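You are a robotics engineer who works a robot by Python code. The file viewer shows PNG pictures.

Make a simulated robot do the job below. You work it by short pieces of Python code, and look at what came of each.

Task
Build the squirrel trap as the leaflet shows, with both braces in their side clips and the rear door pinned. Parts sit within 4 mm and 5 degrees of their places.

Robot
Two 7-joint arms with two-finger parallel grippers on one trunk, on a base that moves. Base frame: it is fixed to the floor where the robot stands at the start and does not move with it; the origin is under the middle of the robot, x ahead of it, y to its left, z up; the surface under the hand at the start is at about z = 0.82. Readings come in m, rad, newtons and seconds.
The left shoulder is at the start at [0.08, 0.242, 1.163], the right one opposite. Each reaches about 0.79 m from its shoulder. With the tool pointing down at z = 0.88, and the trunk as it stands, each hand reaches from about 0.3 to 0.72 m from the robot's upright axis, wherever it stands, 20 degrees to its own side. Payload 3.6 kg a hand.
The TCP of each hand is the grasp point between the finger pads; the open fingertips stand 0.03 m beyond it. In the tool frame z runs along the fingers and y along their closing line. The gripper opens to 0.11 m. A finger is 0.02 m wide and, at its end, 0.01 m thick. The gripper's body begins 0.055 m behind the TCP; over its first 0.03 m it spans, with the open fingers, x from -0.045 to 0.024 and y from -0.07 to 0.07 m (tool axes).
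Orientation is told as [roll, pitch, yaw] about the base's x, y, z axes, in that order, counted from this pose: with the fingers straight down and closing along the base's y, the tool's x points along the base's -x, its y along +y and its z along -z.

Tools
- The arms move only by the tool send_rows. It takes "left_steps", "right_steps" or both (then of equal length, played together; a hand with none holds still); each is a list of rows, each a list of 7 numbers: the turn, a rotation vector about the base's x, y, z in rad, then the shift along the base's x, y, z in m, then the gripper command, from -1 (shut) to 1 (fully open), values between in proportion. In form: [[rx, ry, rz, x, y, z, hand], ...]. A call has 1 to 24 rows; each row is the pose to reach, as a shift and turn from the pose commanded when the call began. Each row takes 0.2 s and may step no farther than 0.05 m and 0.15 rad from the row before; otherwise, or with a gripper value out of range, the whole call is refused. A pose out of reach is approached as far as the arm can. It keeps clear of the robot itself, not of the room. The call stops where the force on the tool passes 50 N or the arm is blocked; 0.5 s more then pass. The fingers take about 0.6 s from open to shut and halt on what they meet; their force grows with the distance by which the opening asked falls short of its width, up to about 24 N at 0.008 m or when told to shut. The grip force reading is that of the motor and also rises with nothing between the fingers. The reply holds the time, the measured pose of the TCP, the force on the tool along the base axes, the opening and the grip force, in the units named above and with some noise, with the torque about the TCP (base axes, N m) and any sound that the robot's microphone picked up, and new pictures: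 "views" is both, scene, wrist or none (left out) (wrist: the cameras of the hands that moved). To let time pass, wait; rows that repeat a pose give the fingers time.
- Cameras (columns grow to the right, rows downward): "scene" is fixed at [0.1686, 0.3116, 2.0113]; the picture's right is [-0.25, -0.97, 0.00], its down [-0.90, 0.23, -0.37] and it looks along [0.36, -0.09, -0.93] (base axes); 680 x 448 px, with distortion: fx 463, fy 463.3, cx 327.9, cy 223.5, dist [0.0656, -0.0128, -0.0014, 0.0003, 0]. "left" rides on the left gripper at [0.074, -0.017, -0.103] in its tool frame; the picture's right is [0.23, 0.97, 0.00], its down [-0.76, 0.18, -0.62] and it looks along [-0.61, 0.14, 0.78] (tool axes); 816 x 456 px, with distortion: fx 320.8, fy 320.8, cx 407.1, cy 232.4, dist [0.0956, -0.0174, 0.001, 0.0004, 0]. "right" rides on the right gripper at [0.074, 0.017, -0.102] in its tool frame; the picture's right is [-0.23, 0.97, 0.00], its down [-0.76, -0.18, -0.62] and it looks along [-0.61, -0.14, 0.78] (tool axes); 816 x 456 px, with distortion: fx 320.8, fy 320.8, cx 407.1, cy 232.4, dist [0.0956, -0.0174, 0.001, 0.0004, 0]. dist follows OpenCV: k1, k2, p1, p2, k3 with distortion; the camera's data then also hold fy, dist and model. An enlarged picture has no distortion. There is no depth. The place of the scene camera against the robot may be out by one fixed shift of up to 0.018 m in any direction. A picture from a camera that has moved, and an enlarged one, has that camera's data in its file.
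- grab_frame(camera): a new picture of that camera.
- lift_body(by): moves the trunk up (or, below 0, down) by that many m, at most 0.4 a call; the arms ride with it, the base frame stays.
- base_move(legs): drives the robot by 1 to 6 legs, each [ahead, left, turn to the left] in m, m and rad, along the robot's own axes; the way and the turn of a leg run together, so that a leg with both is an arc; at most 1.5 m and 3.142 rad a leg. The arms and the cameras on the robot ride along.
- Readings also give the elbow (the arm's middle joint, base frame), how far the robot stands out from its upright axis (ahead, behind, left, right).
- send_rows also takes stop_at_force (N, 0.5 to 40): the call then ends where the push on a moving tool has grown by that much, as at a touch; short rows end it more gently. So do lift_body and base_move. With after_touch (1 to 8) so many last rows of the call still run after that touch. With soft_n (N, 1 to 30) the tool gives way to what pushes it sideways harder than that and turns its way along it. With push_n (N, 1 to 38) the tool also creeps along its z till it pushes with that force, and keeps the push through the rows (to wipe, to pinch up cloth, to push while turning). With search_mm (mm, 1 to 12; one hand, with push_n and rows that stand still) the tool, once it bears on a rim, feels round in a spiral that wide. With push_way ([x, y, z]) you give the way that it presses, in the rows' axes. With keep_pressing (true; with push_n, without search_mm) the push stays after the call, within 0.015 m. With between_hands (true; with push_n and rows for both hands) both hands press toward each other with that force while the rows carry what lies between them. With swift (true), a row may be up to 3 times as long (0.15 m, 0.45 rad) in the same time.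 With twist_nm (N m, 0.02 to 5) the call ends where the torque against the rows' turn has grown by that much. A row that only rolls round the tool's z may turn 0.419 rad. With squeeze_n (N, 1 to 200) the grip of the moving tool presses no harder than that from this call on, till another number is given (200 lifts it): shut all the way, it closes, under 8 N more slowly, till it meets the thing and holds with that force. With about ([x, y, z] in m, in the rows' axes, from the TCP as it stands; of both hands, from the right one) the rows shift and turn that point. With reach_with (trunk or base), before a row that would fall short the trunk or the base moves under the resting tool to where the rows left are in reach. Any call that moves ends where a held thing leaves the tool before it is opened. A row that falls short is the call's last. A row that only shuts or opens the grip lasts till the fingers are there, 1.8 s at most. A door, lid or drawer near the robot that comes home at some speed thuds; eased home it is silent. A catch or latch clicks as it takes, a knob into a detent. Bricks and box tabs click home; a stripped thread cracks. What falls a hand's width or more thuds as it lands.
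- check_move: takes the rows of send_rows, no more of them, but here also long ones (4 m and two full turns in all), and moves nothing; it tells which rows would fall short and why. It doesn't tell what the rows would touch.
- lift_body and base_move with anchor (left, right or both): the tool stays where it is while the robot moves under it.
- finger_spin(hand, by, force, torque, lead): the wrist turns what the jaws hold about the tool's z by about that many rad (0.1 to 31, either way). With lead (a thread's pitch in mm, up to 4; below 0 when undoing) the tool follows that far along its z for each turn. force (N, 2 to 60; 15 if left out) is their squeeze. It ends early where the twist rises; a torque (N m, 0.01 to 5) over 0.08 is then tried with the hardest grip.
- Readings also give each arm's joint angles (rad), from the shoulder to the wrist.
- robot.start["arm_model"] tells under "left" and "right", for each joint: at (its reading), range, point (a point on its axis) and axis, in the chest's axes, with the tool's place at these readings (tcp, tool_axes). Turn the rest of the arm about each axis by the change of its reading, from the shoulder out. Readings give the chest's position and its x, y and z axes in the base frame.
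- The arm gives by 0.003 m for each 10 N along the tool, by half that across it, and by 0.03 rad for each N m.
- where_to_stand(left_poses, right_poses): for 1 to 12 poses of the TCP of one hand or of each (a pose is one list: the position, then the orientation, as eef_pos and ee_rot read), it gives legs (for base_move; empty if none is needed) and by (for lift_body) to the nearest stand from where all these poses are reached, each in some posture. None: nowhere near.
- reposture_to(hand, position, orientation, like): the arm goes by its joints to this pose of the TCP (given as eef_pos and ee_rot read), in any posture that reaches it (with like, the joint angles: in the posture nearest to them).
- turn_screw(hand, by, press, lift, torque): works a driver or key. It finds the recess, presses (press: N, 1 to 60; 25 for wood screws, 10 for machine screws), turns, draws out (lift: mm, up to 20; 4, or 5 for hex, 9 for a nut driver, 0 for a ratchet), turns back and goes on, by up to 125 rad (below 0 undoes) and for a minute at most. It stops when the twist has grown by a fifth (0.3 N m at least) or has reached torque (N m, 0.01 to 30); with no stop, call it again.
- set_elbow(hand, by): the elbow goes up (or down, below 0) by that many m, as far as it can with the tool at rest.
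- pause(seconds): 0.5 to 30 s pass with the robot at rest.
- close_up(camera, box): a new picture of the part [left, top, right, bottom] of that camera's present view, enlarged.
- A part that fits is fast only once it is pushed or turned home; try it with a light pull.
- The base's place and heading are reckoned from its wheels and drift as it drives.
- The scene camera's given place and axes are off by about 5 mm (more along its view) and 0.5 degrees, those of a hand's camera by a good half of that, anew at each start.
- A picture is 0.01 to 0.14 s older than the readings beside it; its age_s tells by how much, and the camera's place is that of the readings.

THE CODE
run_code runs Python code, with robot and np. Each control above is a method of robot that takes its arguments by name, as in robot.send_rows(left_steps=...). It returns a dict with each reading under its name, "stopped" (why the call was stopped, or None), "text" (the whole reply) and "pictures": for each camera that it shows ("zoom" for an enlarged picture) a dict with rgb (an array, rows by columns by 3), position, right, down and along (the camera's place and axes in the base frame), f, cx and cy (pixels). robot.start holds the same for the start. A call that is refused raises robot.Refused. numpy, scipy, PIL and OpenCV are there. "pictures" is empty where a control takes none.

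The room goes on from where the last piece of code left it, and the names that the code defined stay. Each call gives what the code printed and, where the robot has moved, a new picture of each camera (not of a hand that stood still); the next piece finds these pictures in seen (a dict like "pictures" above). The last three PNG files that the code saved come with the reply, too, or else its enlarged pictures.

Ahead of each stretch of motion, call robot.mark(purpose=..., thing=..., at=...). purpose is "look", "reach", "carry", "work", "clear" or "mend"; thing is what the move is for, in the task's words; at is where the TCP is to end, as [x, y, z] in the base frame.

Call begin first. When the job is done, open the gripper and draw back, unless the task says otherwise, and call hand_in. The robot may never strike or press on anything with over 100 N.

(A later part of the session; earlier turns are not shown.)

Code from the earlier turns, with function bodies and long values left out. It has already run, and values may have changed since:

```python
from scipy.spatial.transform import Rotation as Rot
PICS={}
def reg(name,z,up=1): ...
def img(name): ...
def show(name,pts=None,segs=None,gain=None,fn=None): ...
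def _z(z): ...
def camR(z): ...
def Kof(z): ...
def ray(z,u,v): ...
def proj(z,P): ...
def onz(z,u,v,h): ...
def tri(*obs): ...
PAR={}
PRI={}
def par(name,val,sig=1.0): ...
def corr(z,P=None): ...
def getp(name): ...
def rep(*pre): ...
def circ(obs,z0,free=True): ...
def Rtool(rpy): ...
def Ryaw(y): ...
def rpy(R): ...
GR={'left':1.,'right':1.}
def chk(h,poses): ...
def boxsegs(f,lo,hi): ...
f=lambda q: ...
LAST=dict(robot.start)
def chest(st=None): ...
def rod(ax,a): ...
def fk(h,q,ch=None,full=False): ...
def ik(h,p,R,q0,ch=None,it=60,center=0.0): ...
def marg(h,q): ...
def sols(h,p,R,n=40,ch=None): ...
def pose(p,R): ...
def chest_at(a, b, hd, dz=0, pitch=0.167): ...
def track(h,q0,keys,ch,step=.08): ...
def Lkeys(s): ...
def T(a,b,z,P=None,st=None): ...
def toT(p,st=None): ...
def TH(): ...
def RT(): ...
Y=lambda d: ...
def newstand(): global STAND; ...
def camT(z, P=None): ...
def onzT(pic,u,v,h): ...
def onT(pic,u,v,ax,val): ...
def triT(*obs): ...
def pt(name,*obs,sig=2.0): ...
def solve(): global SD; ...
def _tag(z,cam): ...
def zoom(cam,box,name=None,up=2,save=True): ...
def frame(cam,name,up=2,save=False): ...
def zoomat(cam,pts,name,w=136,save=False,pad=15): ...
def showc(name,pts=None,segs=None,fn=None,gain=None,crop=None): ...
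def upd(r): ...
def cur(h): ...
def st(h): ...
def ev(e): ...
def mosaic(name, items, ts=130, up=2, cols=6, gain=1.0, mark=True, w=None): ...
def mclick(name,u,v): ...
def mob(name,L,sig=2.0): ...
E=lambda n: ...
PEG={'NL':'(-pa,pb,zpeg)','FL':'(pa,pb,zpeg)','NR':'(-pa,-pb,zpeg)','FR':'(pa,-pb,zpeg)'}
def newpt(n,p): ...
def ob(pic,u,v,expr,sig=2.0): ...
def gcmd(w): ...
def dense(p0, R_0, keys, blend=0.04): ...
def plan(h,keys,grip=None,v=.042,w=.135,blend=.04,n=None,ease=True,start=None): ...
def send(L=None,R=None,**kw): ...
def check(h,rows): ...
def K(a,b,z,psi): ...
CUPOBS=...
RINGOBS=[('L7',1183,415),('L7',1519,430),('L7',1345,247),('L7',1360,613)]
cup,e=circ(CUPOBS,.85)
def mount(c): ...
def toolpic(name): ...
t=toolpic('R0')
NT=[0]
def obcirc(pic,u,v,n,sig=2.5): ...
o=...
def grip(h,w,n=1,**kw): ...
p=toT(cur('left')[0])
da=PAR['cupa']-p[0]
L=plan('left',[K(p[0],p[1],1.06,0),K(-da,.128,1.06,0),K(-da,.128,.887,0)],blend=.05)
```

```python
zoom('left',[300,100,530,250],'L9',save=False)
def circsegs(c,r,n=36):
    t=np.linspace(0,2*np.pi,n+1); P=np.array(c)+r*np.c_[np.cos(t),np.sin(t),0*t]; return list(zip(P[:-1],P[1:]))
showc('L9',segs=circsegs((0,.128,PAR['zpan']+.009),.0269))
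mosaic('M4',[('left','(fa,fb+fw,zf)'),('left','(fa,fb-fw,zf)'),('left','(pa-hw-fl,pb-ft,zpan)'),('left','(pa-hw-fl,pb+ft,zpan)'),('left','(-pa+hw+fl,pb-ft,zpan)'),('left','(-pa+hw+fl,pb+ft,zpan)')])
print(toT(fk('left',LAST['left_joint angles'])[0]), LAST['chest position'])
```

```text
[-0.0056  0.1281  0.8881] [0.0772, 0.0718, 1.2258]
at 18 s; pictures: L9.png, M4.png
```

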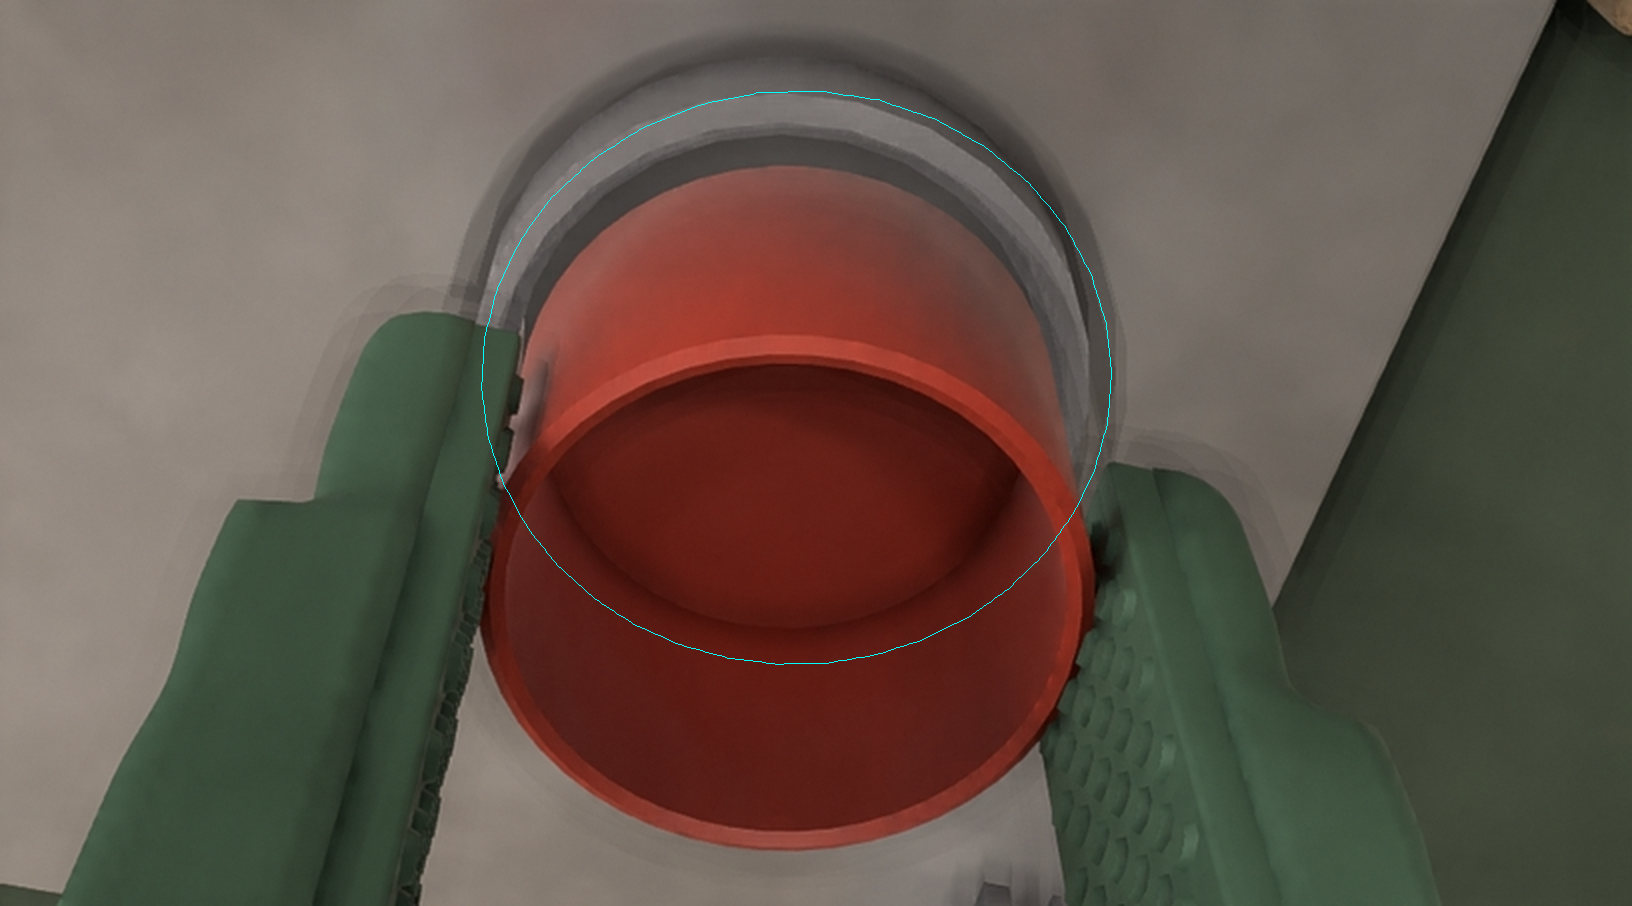

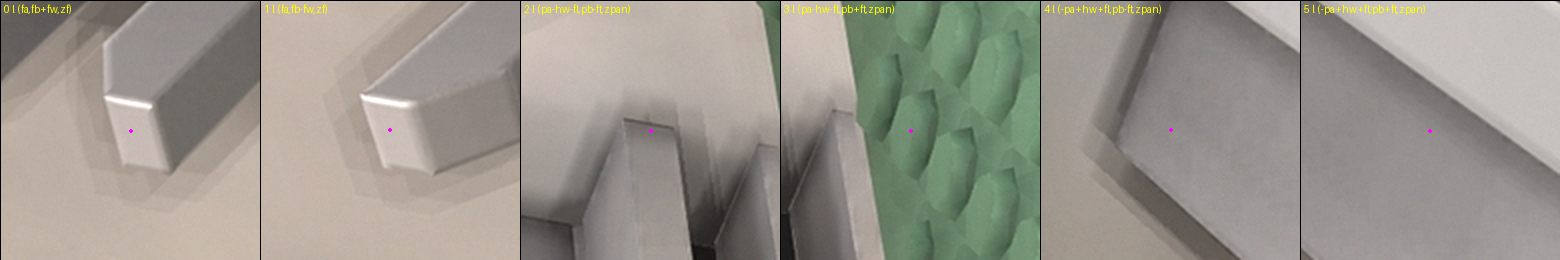

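```python
par('rnga',0,.0003);par('rngb',.128);par('rngz',.835);par('rngr',.027)
for o in RINGOBS+[('L9',790,94),('L9',1089,350),('L9',640,127),('L9',483,300),('L9',960,140)]: obcirc(*o,'rng',3)
mob('M4',[(138,133),(398,134),(624,120),(675,127,'(pa-hw-fl,pb-sl,zpan)'),(834,109,'(pa-hw-fl,pb+sl,zpan)'),(1116,145)],4)
solve(); rep('left'); rep(*'cx1 cy1 th1 pa pb zpeg zpost zpan zf fa fb fw rnga rngb rngz rngr'.split()); rep(PICS['L9']['view'])
rim=[('L9',790,335),('L9',790,850),('L9',1093,590),('L9',480,600),('L9',600,392),('L9',980,395)]
c,e=circ(rim,.8728,False); print(c,e)
def truetcp(h,pic):
    # TCP pose in trap coordinates as the corrected camera sees it
    z=camT(pic); zt=dict(PICS[pic]); t,R=mount(h); zt['position']=t; zt['right'],zt['down'],zt['along']=R.T; zt['stand']='t'; zt['view']=h+'tool'; zt=camT(zt)
    Rt=camR(z)@camR(zt).T; return z['position']-Rt@zt['position'],Rt
p,R=truetcp('left','L9'); print(p,np.degrees(rpy(R)))
```

```text
rms (sigma units) 0.50
  big ('L6', 655, 662, '(1*pa,-1*pb,zpeg)') [2.1 5.3]
  big ('L0t', 1394, 850, '(-fgx,.05485+fgd,fgz)') [-3.4 -5.4]
left_t0=-1.1±0.2; left_r0=1.8±1.1; left_t1=0.2±0.5; left_r1=-4.7±1.1; left_t2=1.5±0.8; left_r2=-4.2±1.0
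pa=69.9±0.1; pb=169.8±0.1; zpeg=980.2±0.9; zpost=966.5±1.0; zpan=824.9±1.0; fa=51.0±0.1; fb=-0.1±0.1; fw=5.7±0.1; zf=842.5±1.0; cx1=441.9±0.3; cy1=185.3±0.3; th1=281.6±1.0; rnga=0.0±0.3; rngb=128.0±0.2; rngz=833.4±1.3; rngr=26.9±0.1
left6_vt0=0.8±0.3; left6_vr0=-0.1±1.2; left6_vt1=0.1±0.3; left6_vr1=0.6±1.1; left6_vt2=-1.3±0.3; left6_vr2=1.0±1.0
[-0.0036  0.1275  0.0214  0.8728] [ 0.1 -0.1  0.1  0.1 -0.1 -0.1  0. ]
[-0.0041  0.128   0.8873] [ 0.1054 -0.2022 -0.0505]
at 18 s; pictures: none, as the robot has not moved
```

```python
c,e=circ(rim,.8700,False); print(c)
def rel(h,steps,g=None):
    # steps: shifts (trap axes) from the commanded pose, optional rotvec (trap axes) in 3:6
    g=GR[h] if g is None else g; rows=[]
    for s in steps:
        s=list(s)+[0]*(6-len(s)); rows.append([float(x) for x in list(RT()@np.array(s[3:6]))+list(RT()@np.array(s[:3]))+[g]])
    return rows
d=(-c[0],.128-c[1])
robot.mark(purpose='carry',thing='bait cup',at=list(T(-.002,.128,.870)))
r=send(rel('left',[(d[0],d[1],-.003),(d[0],d[1],-.008),(d[0],d[1],-.012),(d[0],d[1],-.015),(d[0],d[1],-.018),(d[0],d[1],-.021)]),stop_at_force=4)
```

```text
[-0.0018  0.1279  0.0219  0.87  ]
left T [-0.001   0.1287  0.871 ] rpy [ 0.06 -0.06  0.02] F(T) [-1.3 -0.1  2. ] M(T) [0.02 0.   0.  ] open 0.0424 gf 15.1 q [ 1.34  0.79 -1.7   1.98  1.66 -1.6   1.87] stopped stopped in row 6 (left hand): the force on the tool changed by as much as was asked; the commanded pose now lies on the row's line, as far along as the tool got
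  | left joints allow a turn about the tool's z of: [4.887, -1.047]
  | stopped in row 6 (left hand): the force on the tool changed by as much as was asked; the commanded pose now lies on the row's line, as far along as the tool got
at 20 s; pictures: scene, left
```

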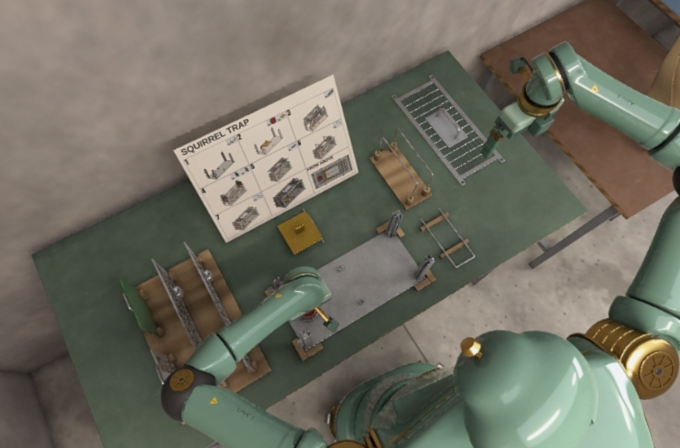

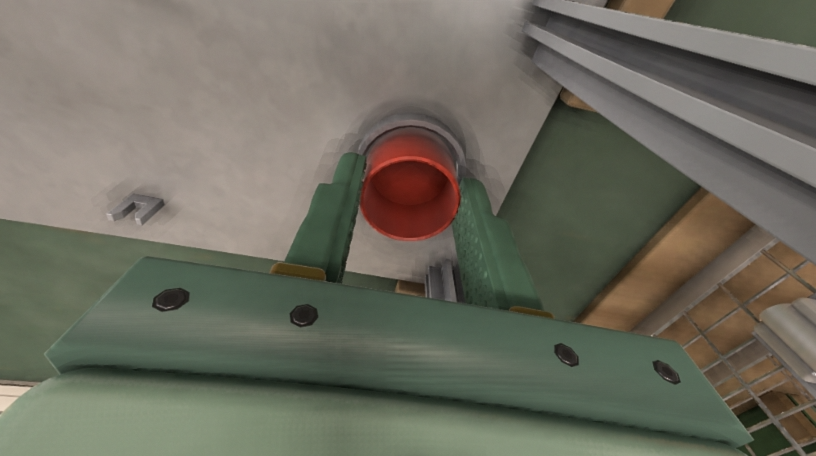

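```python
robot.mark(purpose='clear',thing='bait cup',at=list(T(0,.125,.97)))
r=grip('left',.062,squeeze_n=200)
tab=(getp('tabL')+getp('tabR'))/2; print(tab,getp('axN'),getp('axF'))
p=toT(cur('left')[0])
L=plan('left',[K(p[0],p[1],.975,0),K(tab[0],tab[1],.975,-80),K(tab[0],tab[1],.905,-90),K(tab[0],tab[1],.868,-90)],grip=[gcmd(.062),gcmd(.035),gcmd(.035),gcmd(.035)],blend=[.04,.05,0])
if check('left',L):
    robot.mark(purpose='reach',thing='trip plate',at=list(T(tab[0],tab[1],.868)))
    r=send(L)
```

```text
left T [0.0005 0.1286 0.8705] rpy [ 0.06 -0.06  0.02] F(T) [-0.2 -0.6  0. ] M(T) [-0.   -0.01 -0.02] open 0.0623 gf 0.0 q [ 1.34  0.79 -1.7   1.98  1.66 -1.6   1.87] stopped None
  | left joints allow a turn about the tool's z of: [4.887, -1.047]
[0.1943 0.0399 0.87  ] [ 0.1384 -0.      0.8289] [ 0.2519 -0.0002  0.8287]
18 rows: every row is in reach
left T [0.192  0.0395 0.8679] rpy [ -0.17   0.   -90.16] F(T) [ 0.4 -0.3  0.5] M(T) [ 0.04 -0.02 -0.06] open 0.0357 gf 0.0 q [ 1.3   0.17 -1.34  0.78  1.71 -1.7  -0.31] stopped None
  | left joints allow a turn about the tool's z of: [2.618, -3.316]
at 24 s; pictures: scene, left
```

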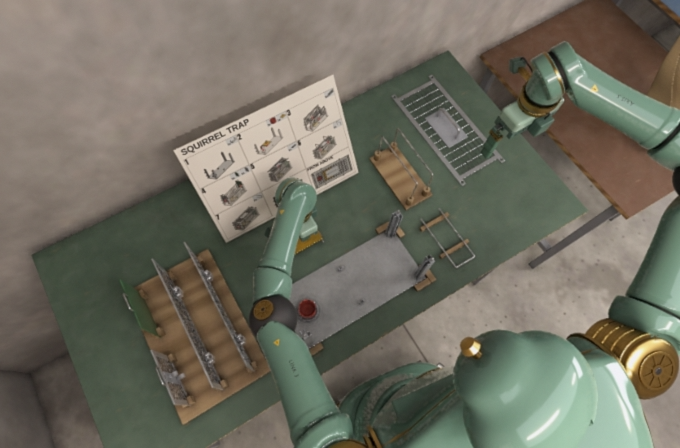

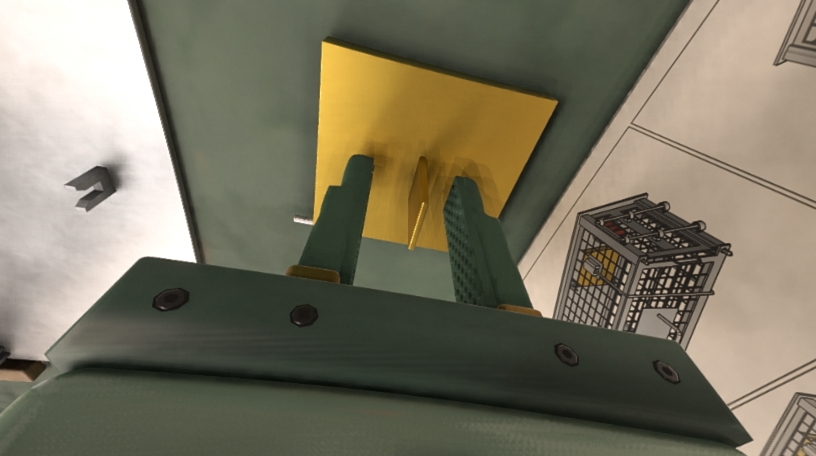

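```python
mosaic('M5',[('left',E('plFL')),('left',E('plNL')),('left',E('axN')),('left',E('tabL')),('left',E('tabR')),('left','(fa,fb+fw,zf)'),('left','(fa,fb-fw,zf)'),('scene','(rnga+.0219,rngb,.854)'),('scene','(rnga-.0219,rngb,.854)'),('scene','(rnga,rngb-.0219,.854)')],cols=5,gain=.9)
```

```text
at 24 s; pictures: M5.png
```

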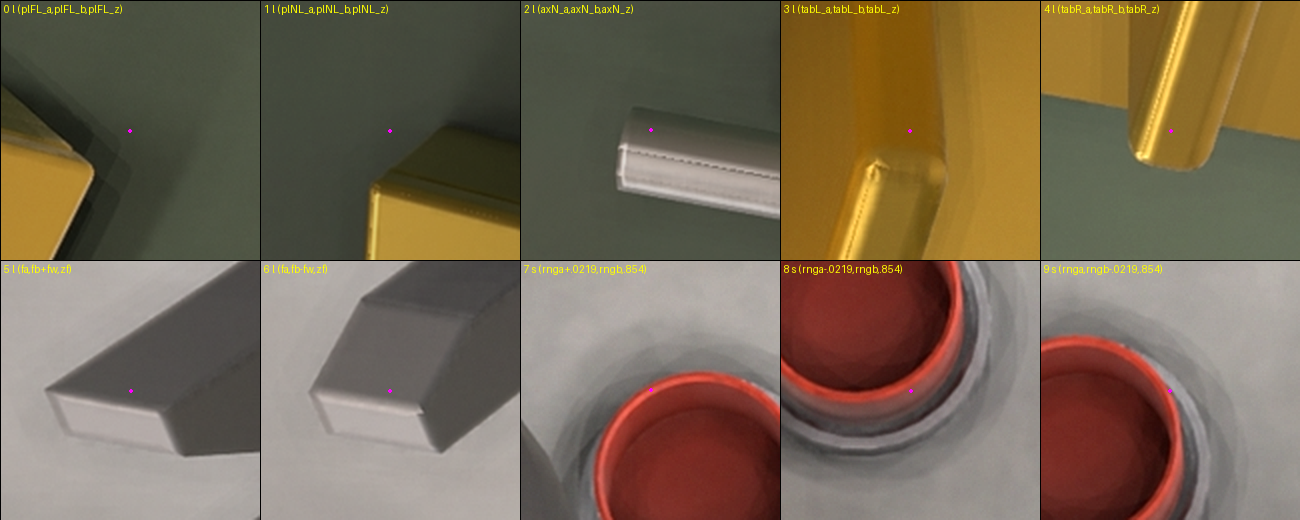

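```python
mob('M5',[(94,170),(371,186),(625,149),(903,168),(1170,165),(115,422),(377,421)],4)
solve(); rep('left'); rep(*'cx1 cy1 th1 pa pb zpeg zpost zpan zf fa fb fw'.split()); rep(PICS['M5_0']['view'])
p,R=truetcp('left','M5_0'); print(p,np.degrees(rpy(R))); st('left')
tab=(getp('tabL')+getp('tabR'))/2; print(tab,getp('axN'),getp('axF'))
print(toT(fk('left',LAST['left_joint angles'])[0]))
```

```text
rms (sigma units) 0.54
  big ('L6', 655, 662, '(1*pa,-1*pb,zpeg)') [2.4 5.1]
  big ('L0t', 1394, 850, '(-fgx,.05485+fgd,fgz)') [-3.9 -5.2]
left_t0=-1.2±0.2; left_r0=2.0±1.1; left_t1=0.2±0.5; left_r1=-3.8±1.1; left_t2=1.0±0.8; left_r2=-4.5±0.9
pa=69.9±0.1; pb=169.7±0.1; zpeg=980.6±0.9; zpost=966.9±0.9; zpan=825.3±1.0; fa=50.9±0.1; fb=-0.1±0.1; fw=5.7±0.1; zf=843.0±1.0; cx1=441.7±0.3; cy1=185.0±0.3; th1=281.8±1.0
left9_vt0=0.2±0.3; left9_vr0=0.4±1.2; left9_vt1=-0.6±0.3; left9_vr1=1.3±1.1; left9_vt2=-0.3±0.3; left9_vr2=0.2±0.9
[0.1925 0.0394 0.8672] [ -0.1269  -0.0675 -90.1707]
left T [0.1924 0.0396 0.8679] rpy [ -0.17   0.   -90.17] F(T) [ 0.4 -0.3  0.5] M(T) [ 0.04 -0.02 -0.06] open 0.0357 gf 0.0 q [ 1.3   0.17 -1.34  0.78  1.71 -1.7  -0.31] stopped None
[0.1948 0.0397 0.8701] [0.1381 0.     0.8294] [ 0.2521 -0.0003  0.8289]
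[0.1912 0.0403 0.868 ]
at 24 s; pictures: none, as the robot has not moved
```

```python
robot.mark(purpose='reach',thing='trip plate',at=list(T(*tab)))
r=grip('left',0)
```

```text
left T [0.1922 0.0398 0.8683] rpy [ -0.17   0.   -90.17] F(T) [-0.5 -0.7  0.4] M(T) [-0.04 -0.08 -0.02] open 0.0026 gf 23.8 q [ 1.3   0.17 -1.34  0.79  1.71 -1.7  -0.31] stopped None
  | left joints allow a turn about the tool's z of: [2.618, -3.316]
at 25 s; pictures: scene, left
```

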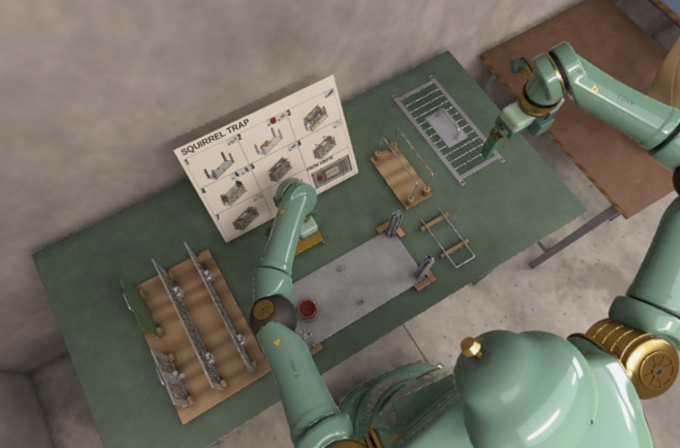

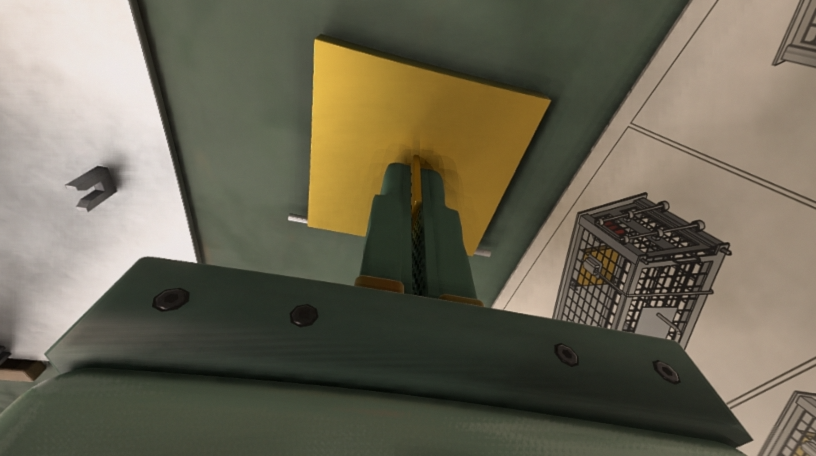

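```python
p=toT(cur('left')[0])
L=plan('left',[K(p[0],p[1],.935,-90),K(0,.040,.935,-90),K(0,.040,.889,-90)],blend=.035,v=.035)
if check('left',L):
    robot.mark(purpose='carry',thing='trip plate',at=list(T(0,.04,.872)))
    r=send(L)
def inhand(h,pic):
    return truetcp(h,pic)
p,R=cur('left'); p=toT(p); 
off=p-np.array([.1948,.0397,.8680])
mosaic('M6',[('left','(fa,fb+fw,zf)'),('left','(-fa,fb+fw,zf)')]+[('left',tuple((getp(n)+off).round(4))) for n in ('axN','axF','plNL','plFL')],gain=.9)
```

```text
10 rows: every row is in reach
left T [0.0012 0.0404 0.8903] rpy [ -0.23   0.   -90.17] F(T) [-0.1  0.5 -1.4] M(T) [-0.01  0.01 -0.03] open 0.0027 gf 24.2 q [ 1.24  0.53 -1.5   1.87  1.75 -1.85  0.49] stopped None
  | left joints allow a turn about the tool's z of: [3.491, -2.443]
at 28 s; pictures: scene, left, M6.png
```

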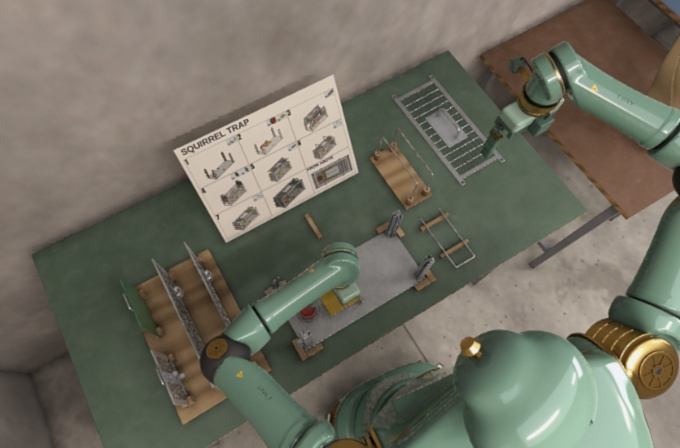

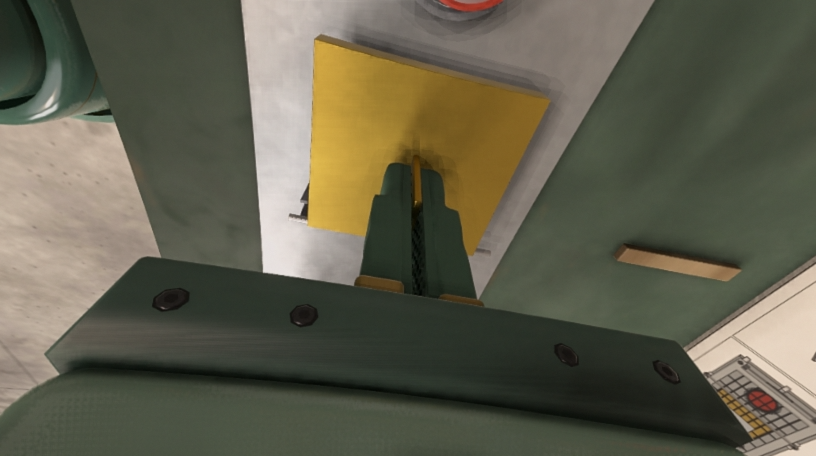

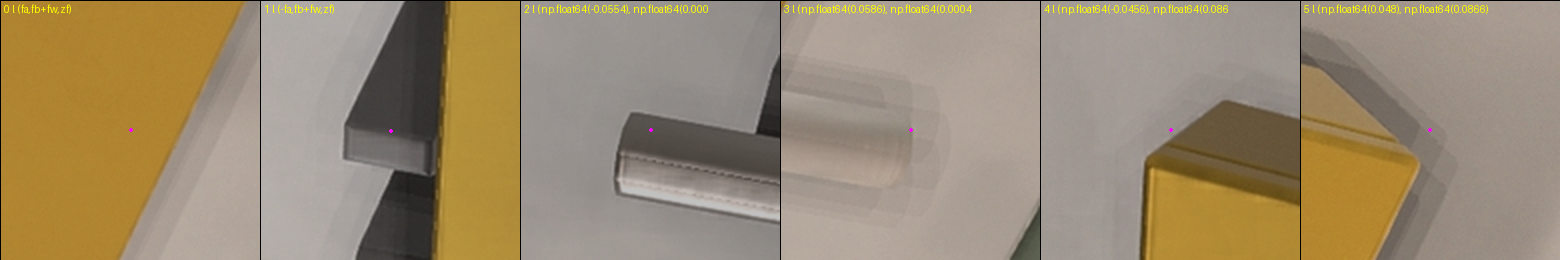

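```python
robot.mark(purpose='carry',thing='trip plate',at=list(T(0,.04,.871)))
r=send(rel('left',[(-.0005,-.0002,z) for z in (-.005,-.01,-.015,-.019,-.022,-.025)]),stop_at_force=4)
zoom('left',[250,150,540,290],'a')
```

```text
left T [0.0013 0.04   0.8722] rpy [ -0.17   0.   -90.17] F(T) [ 0.1  0.1 -1. ] M(T) [ 0.02 -0.05  0.02] open 0.0027 gf 23.9 q [ 1.2   0.52 -1.51  1.84  1.7  -1.82  0.46] stopped stopped in row 6 (left hand): the force on the tool changed by as much as was asked; the commanded pose now lies on the row's line, as far along as the tool got
  | left joints allow a turn about the tool's z of: [3.491, -2.443]
  | stopped in row 6 (left hand): the force on the tool changed by as much as was asked; the commanded pose now lies on the row's line, as far along as the tool got
at 30 s; pictures: scene, left, a.png
```

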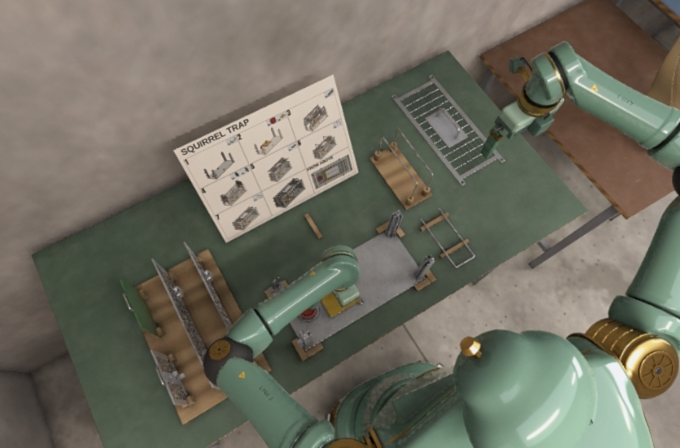

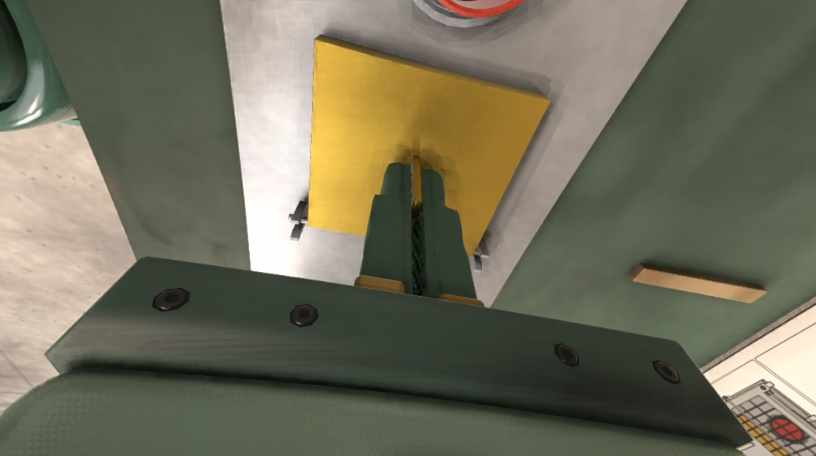

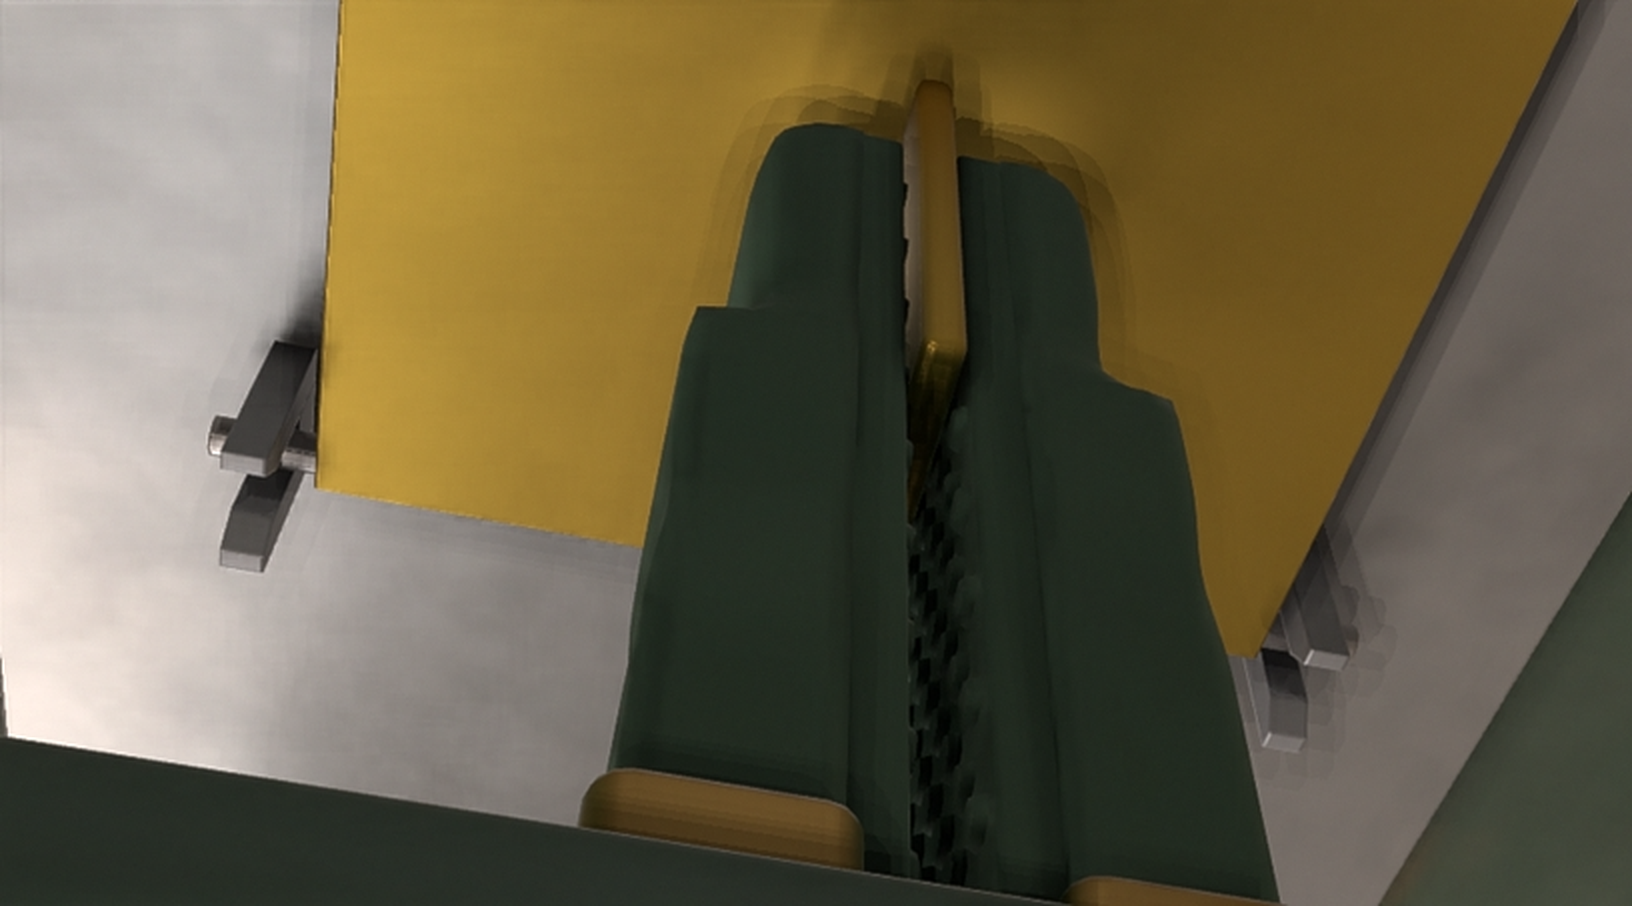

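```python
PICS['L10']=PICS['a']
for u,v,e in [(243,462,'(-fa,fb+fw,zf)'),(241,562,'(-fa,fb-fw,zf)'),(1326,660,'(fa,fb+fw,zf)'),(1284,742,'(fa,fb-fw,zf)')]: ob('L10',u,v,e,2.5)
solve()
robot.mark(purpose='clear',thing='trip plate',at=list(T(0,.04,.96)))
r=grip('left',.03)
p=toT(cur('left')[0])
a1=(PAR['c1f_a']+PAR['c1n_a'])/2; b1=PAR['p1f_b']; print(a1,b1)
L=plan('left',[K(p[0],p[1],.96,-90),K(.03,.12,1.06,-120),K(a1,b1,1.06,-175),K(a1,b1,1.0,-179.99),K(a1,b1,.964,-179.99)],grip=[gcmd(.03),gcmd(.04),gcmd(.04),gcmd(.04),gcmd(.04)],blend=[.04,.05,.04,0])
if check('left',L):
    robot.mark(purpose='reach',thing='far side panel',at=list(T(a1,b1,.964)))
    r=send(L)
```

```text
rms (sigma units) 0.54
  big ('L6', 655, 662, '(1*pa,-1*pb,zpeg)') [2.5 5.1]
  big ('L0t', 1394, 850, '(-fgx,.05485+fgd,fgz)') [-4.3 -5.1]
left T [0.0006 0.0387 0.8708] rpy [ -0.17   0.   -90.19] F(T) [ 0.7  0.5 -0.3] M(T) [ 0.01  0.03 -0.01] open 0.0298 gf 0.0 q [ 1.2   0.52 -1.51  1.84  1.7  -1.82  0.46] stopped None
  | left joints allow a turn about the tool's z of: [3.491, -2.443]
0.09985957562979486 0.30761804626415096
18 rows: every row is in reach
left T [0.0983 0.308  0.9657] rpy [   0.11    0.   -179.8 ] F(T) [-0.2 -1.1 -0.7] M(T) [ 0.02  0.   -0.04] open 0.0397 gf 0.0 q [ 0.97  1.04 -0.82  1.71  1.98 -2.13 -1.74] stopped None
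  | left joints allow a turn about the tool's z of: [1.571, -4.887]
at 34 s; pictures: scene, left
```

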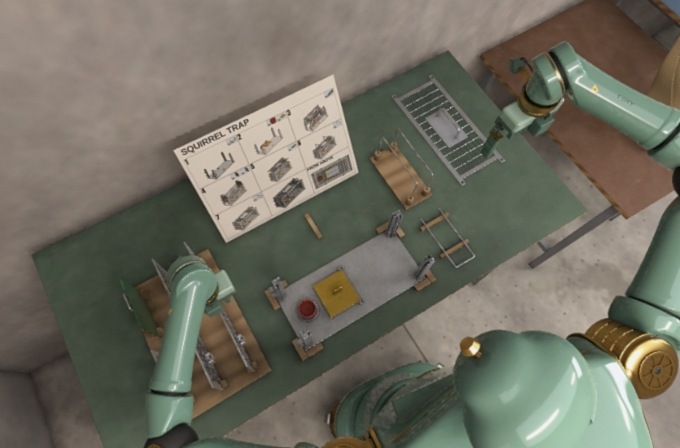

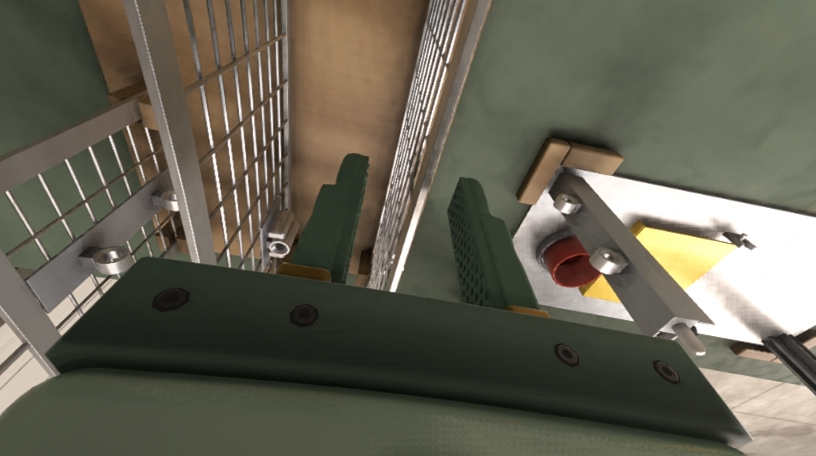

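```python
newpt('p1n',(-.0625,.3076,.970)); newpt('p2n',(-.0625,.3876,.970))
mosaic('M7',[('left',PEG['FL']),('left',E('c2n')),('left','(fa,fb-fw,zf)'),('left','(qa,qb,zpan)'),('left',(.0745,.185,.866)),('left',(.0745,.185,.926)),('scene',E('p1n')),('scene',E('p2n')),('scene',E('c1n')),('scene',E('c2n')),('scene',E('p1f')),('scene',E('p2f'))],gain=.9)
zoom('left',[320,215,456,300],'L11',save=False)
a,b=.1,.3076
showc('L11',segs=boxsegs(lambda q:q,[a-.1624,b-.002,.830],[a+.1624,b+.002,.970]),fn='b')
```

```text
at 34 s; pictures: M7.png, b.png
```

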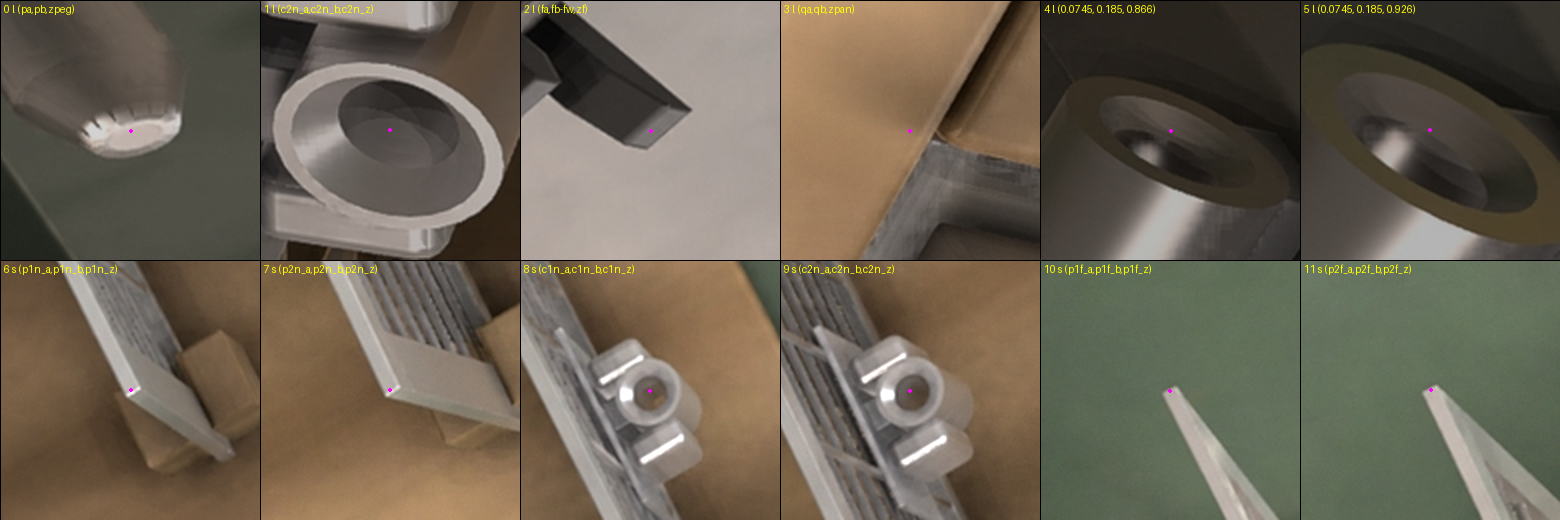

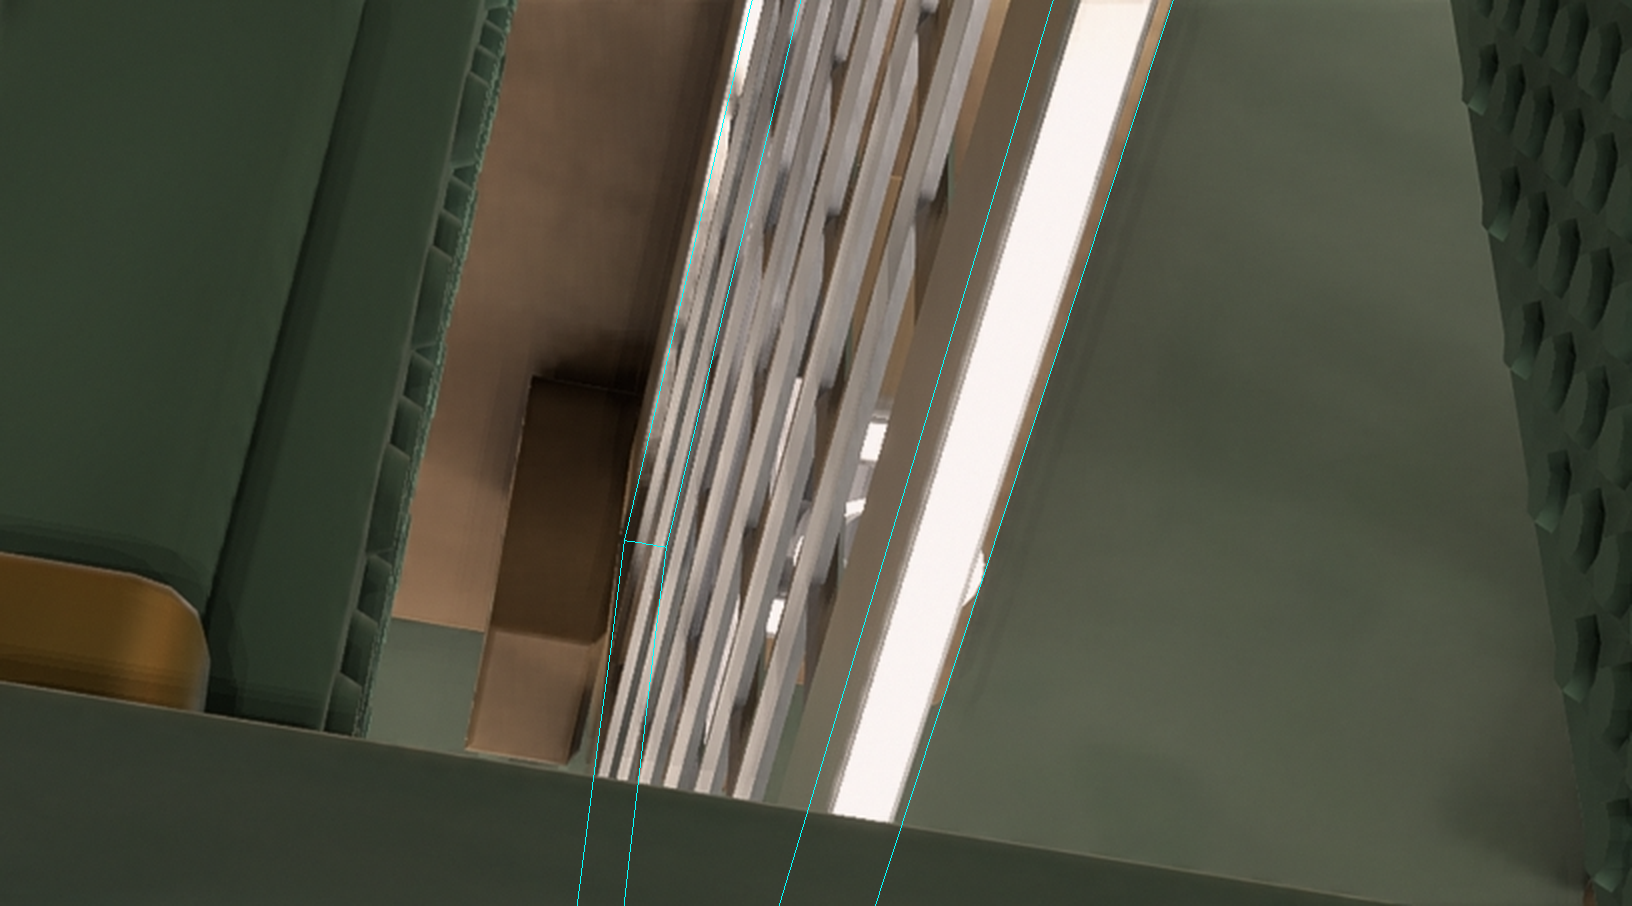

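```python
for n,v in dict(eb=.185,ez1=.866,ez2=.926,eao=.0745,eai=.066).items(): par(n,v)
mob('M7',[(137,135),(388,146),(657,128),(934,141),(1178,140,'(eao,eb,ez1)'),(1438,143,'(eao,eb,ez2)')],3.5)
mob('M7',[(133,392),(393,391),(650,392),(911,391),(1170,389),(1431,389)],2)
ob('L2',770,255,'(eai,eb,ez1)'); ob('L2',806,494,'(eai,eb,ez2)'); ob('L3',957,17,E('p1n'),2.5)
PRI['p1n_z']=(.9695,.0005); PRI['p2n_z']=(.9695,.0005)
solve(); rep('left'); rep(*'cx1 cy1 th1 pa pb zpeg zpost zpan hw eb ez1 ez2 eao eai'.split())
for n in 'c1f c1n c2f c2n p1f p1n p2f p2n'.split(): print(n,getp(n))
p,R=truetcp('left','M7_0'); print(p,np.degrees(rpy(R)))
```

```text
rms (sigma units) 0.58
  big ('L6', 655, 662, '(1*pa,-1*pb,zpeg)') [3.  5.2]
  big ('L0t', 1394, 850, '(-fgx,.05485+fgd,fgz)') [-4.4 -5.4]
  big ('M7_3', 154, 141, '(qa,qb,zpan)') [-10.8  -4. ]
left_t0=-1.2±0.2; left_r0=1.3±1.0; left_t1=0.5±0.5; left_r1=-3.5±0.9; left_t2=0.1±0.7; left_r2=-4.4±0.8
pa=69.9±0.1; pb=169.7±0.1; zpeg=981.5±0.8; zpost=967.9±0.8; zpan=826.9±0.9; hw=5.7±0.0; cx1=441.4±0.2; cy1=184.9±0.2; th1=282.2±0.8; eb=184.8±0.2; ez1=867.3±0.9; ez2=927.1±0.8; eao=74.2±0.2; eai=66.0±0.2
c1f [0.1901 0.2973 0.9001]
c1n [0.0097 0.2968 0.9013]
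c2f [0.1896 0.377  0.9006]
c2n [0.0098 0.3769 0.9014]
p1f [0.2625 0.3075 0.9701]
p1n [-0.0628  0.3071  0.9693]
p2f [0.2619 0.3873 0.9705]
p2n [-0.0628  0.3872  0.9695]
[0.0982 0.3073 0.9642] [   0.1748   -0.0713 -179.762 ]
at 34 s; pictures: none, as the robot has not moved
```

```python
robot.mark(purpose='reach',thing='far side panel',at=list(cur('left')[0]))
r=grip('left',0)
p=toT(cur('left')[0]); assert 0.0005<LAST['left_opening']<0.006
L=plan('left',[K(p[0],p[1],1.02,-179.8),K(p[0],p[1],1.15,-179.8),K(.07,-.0017,1.15,-90),K(.07,-.0017,1.121,-90)],blend=[0,.022,.025],v=.04,w=.125)
if check('left',L):
    robot.mark(purpose='carry',thing='far side panel',at=list(T(.07,-.0017,.961)))
    r=send(L)
```

```text
left T [0.0989 0.3093 0.9651] rpy [  -0.17   -0.06 -179.98] F(T) [ 0.1  1.4 -0.5] M(T) [ 0.2  -0.02 -0.09] open 0.0029 gf 24.2 q [ 0.98  1.03 -0.83  1.71  1.98 -2.13 -1.74] stopped None
  | left joints allow a turn about the tool's z of: [1.571, -4.887]
20 rows: every row is in reach
left T [ 0.0713 -0.0007  1.1201] rpy [  0.23   0.23 -89.85] F(T) [ 0.3  0.9 -4.2] M(T) [-0.03  0.01  0.  ] open 0.0029 gf 24.2 q [ 1.97  0.36 -1.68  1.57  2.44 -1.9   0.38] stopped None
  | left joints allow a turn about the tool's z of: [4.014, -3.142]
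at 39 s; pictures: scene, left
```

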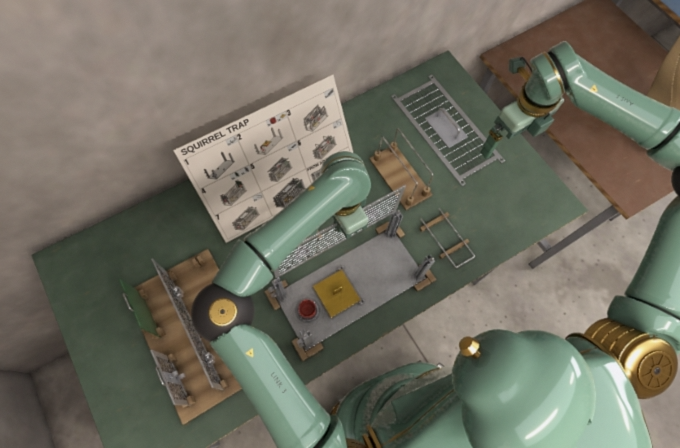

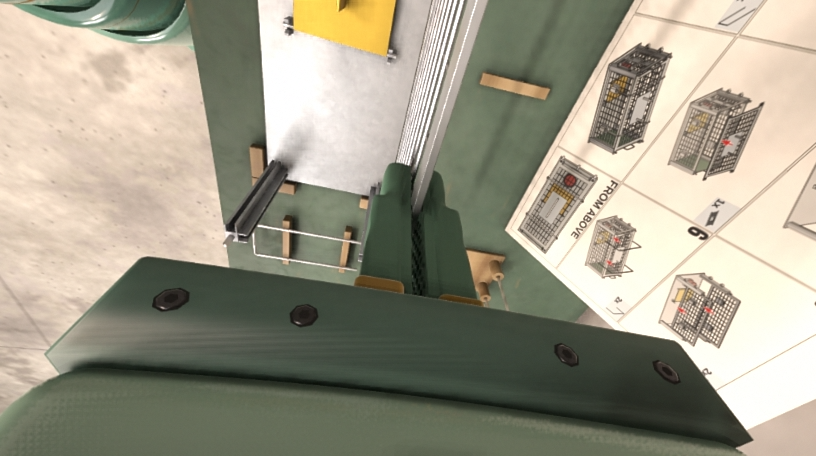

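```python
for n,p in dict(q1R=(.071,-.1618,.986),q1L=(.071,.1634,.986),t1R=(.071,-.1618,1.126),t1L=(.071,.1634,1.126)).items(): newpt(n,p)
mosaic('M8',[('right',E('q1R')),('right',PEG['FR']),('scene',E('q1R')),('scene',E('q1L')),('scene',E('t1R')),('scene',E('t1L')),('left',PEG['NR']),('left','(fa,fb-fw,zf)')],ts=190,cols=4)
zoom('right',[0,0,300,168],'a')
```

```text
at 39 s; pictures: M8.png, a.png
```

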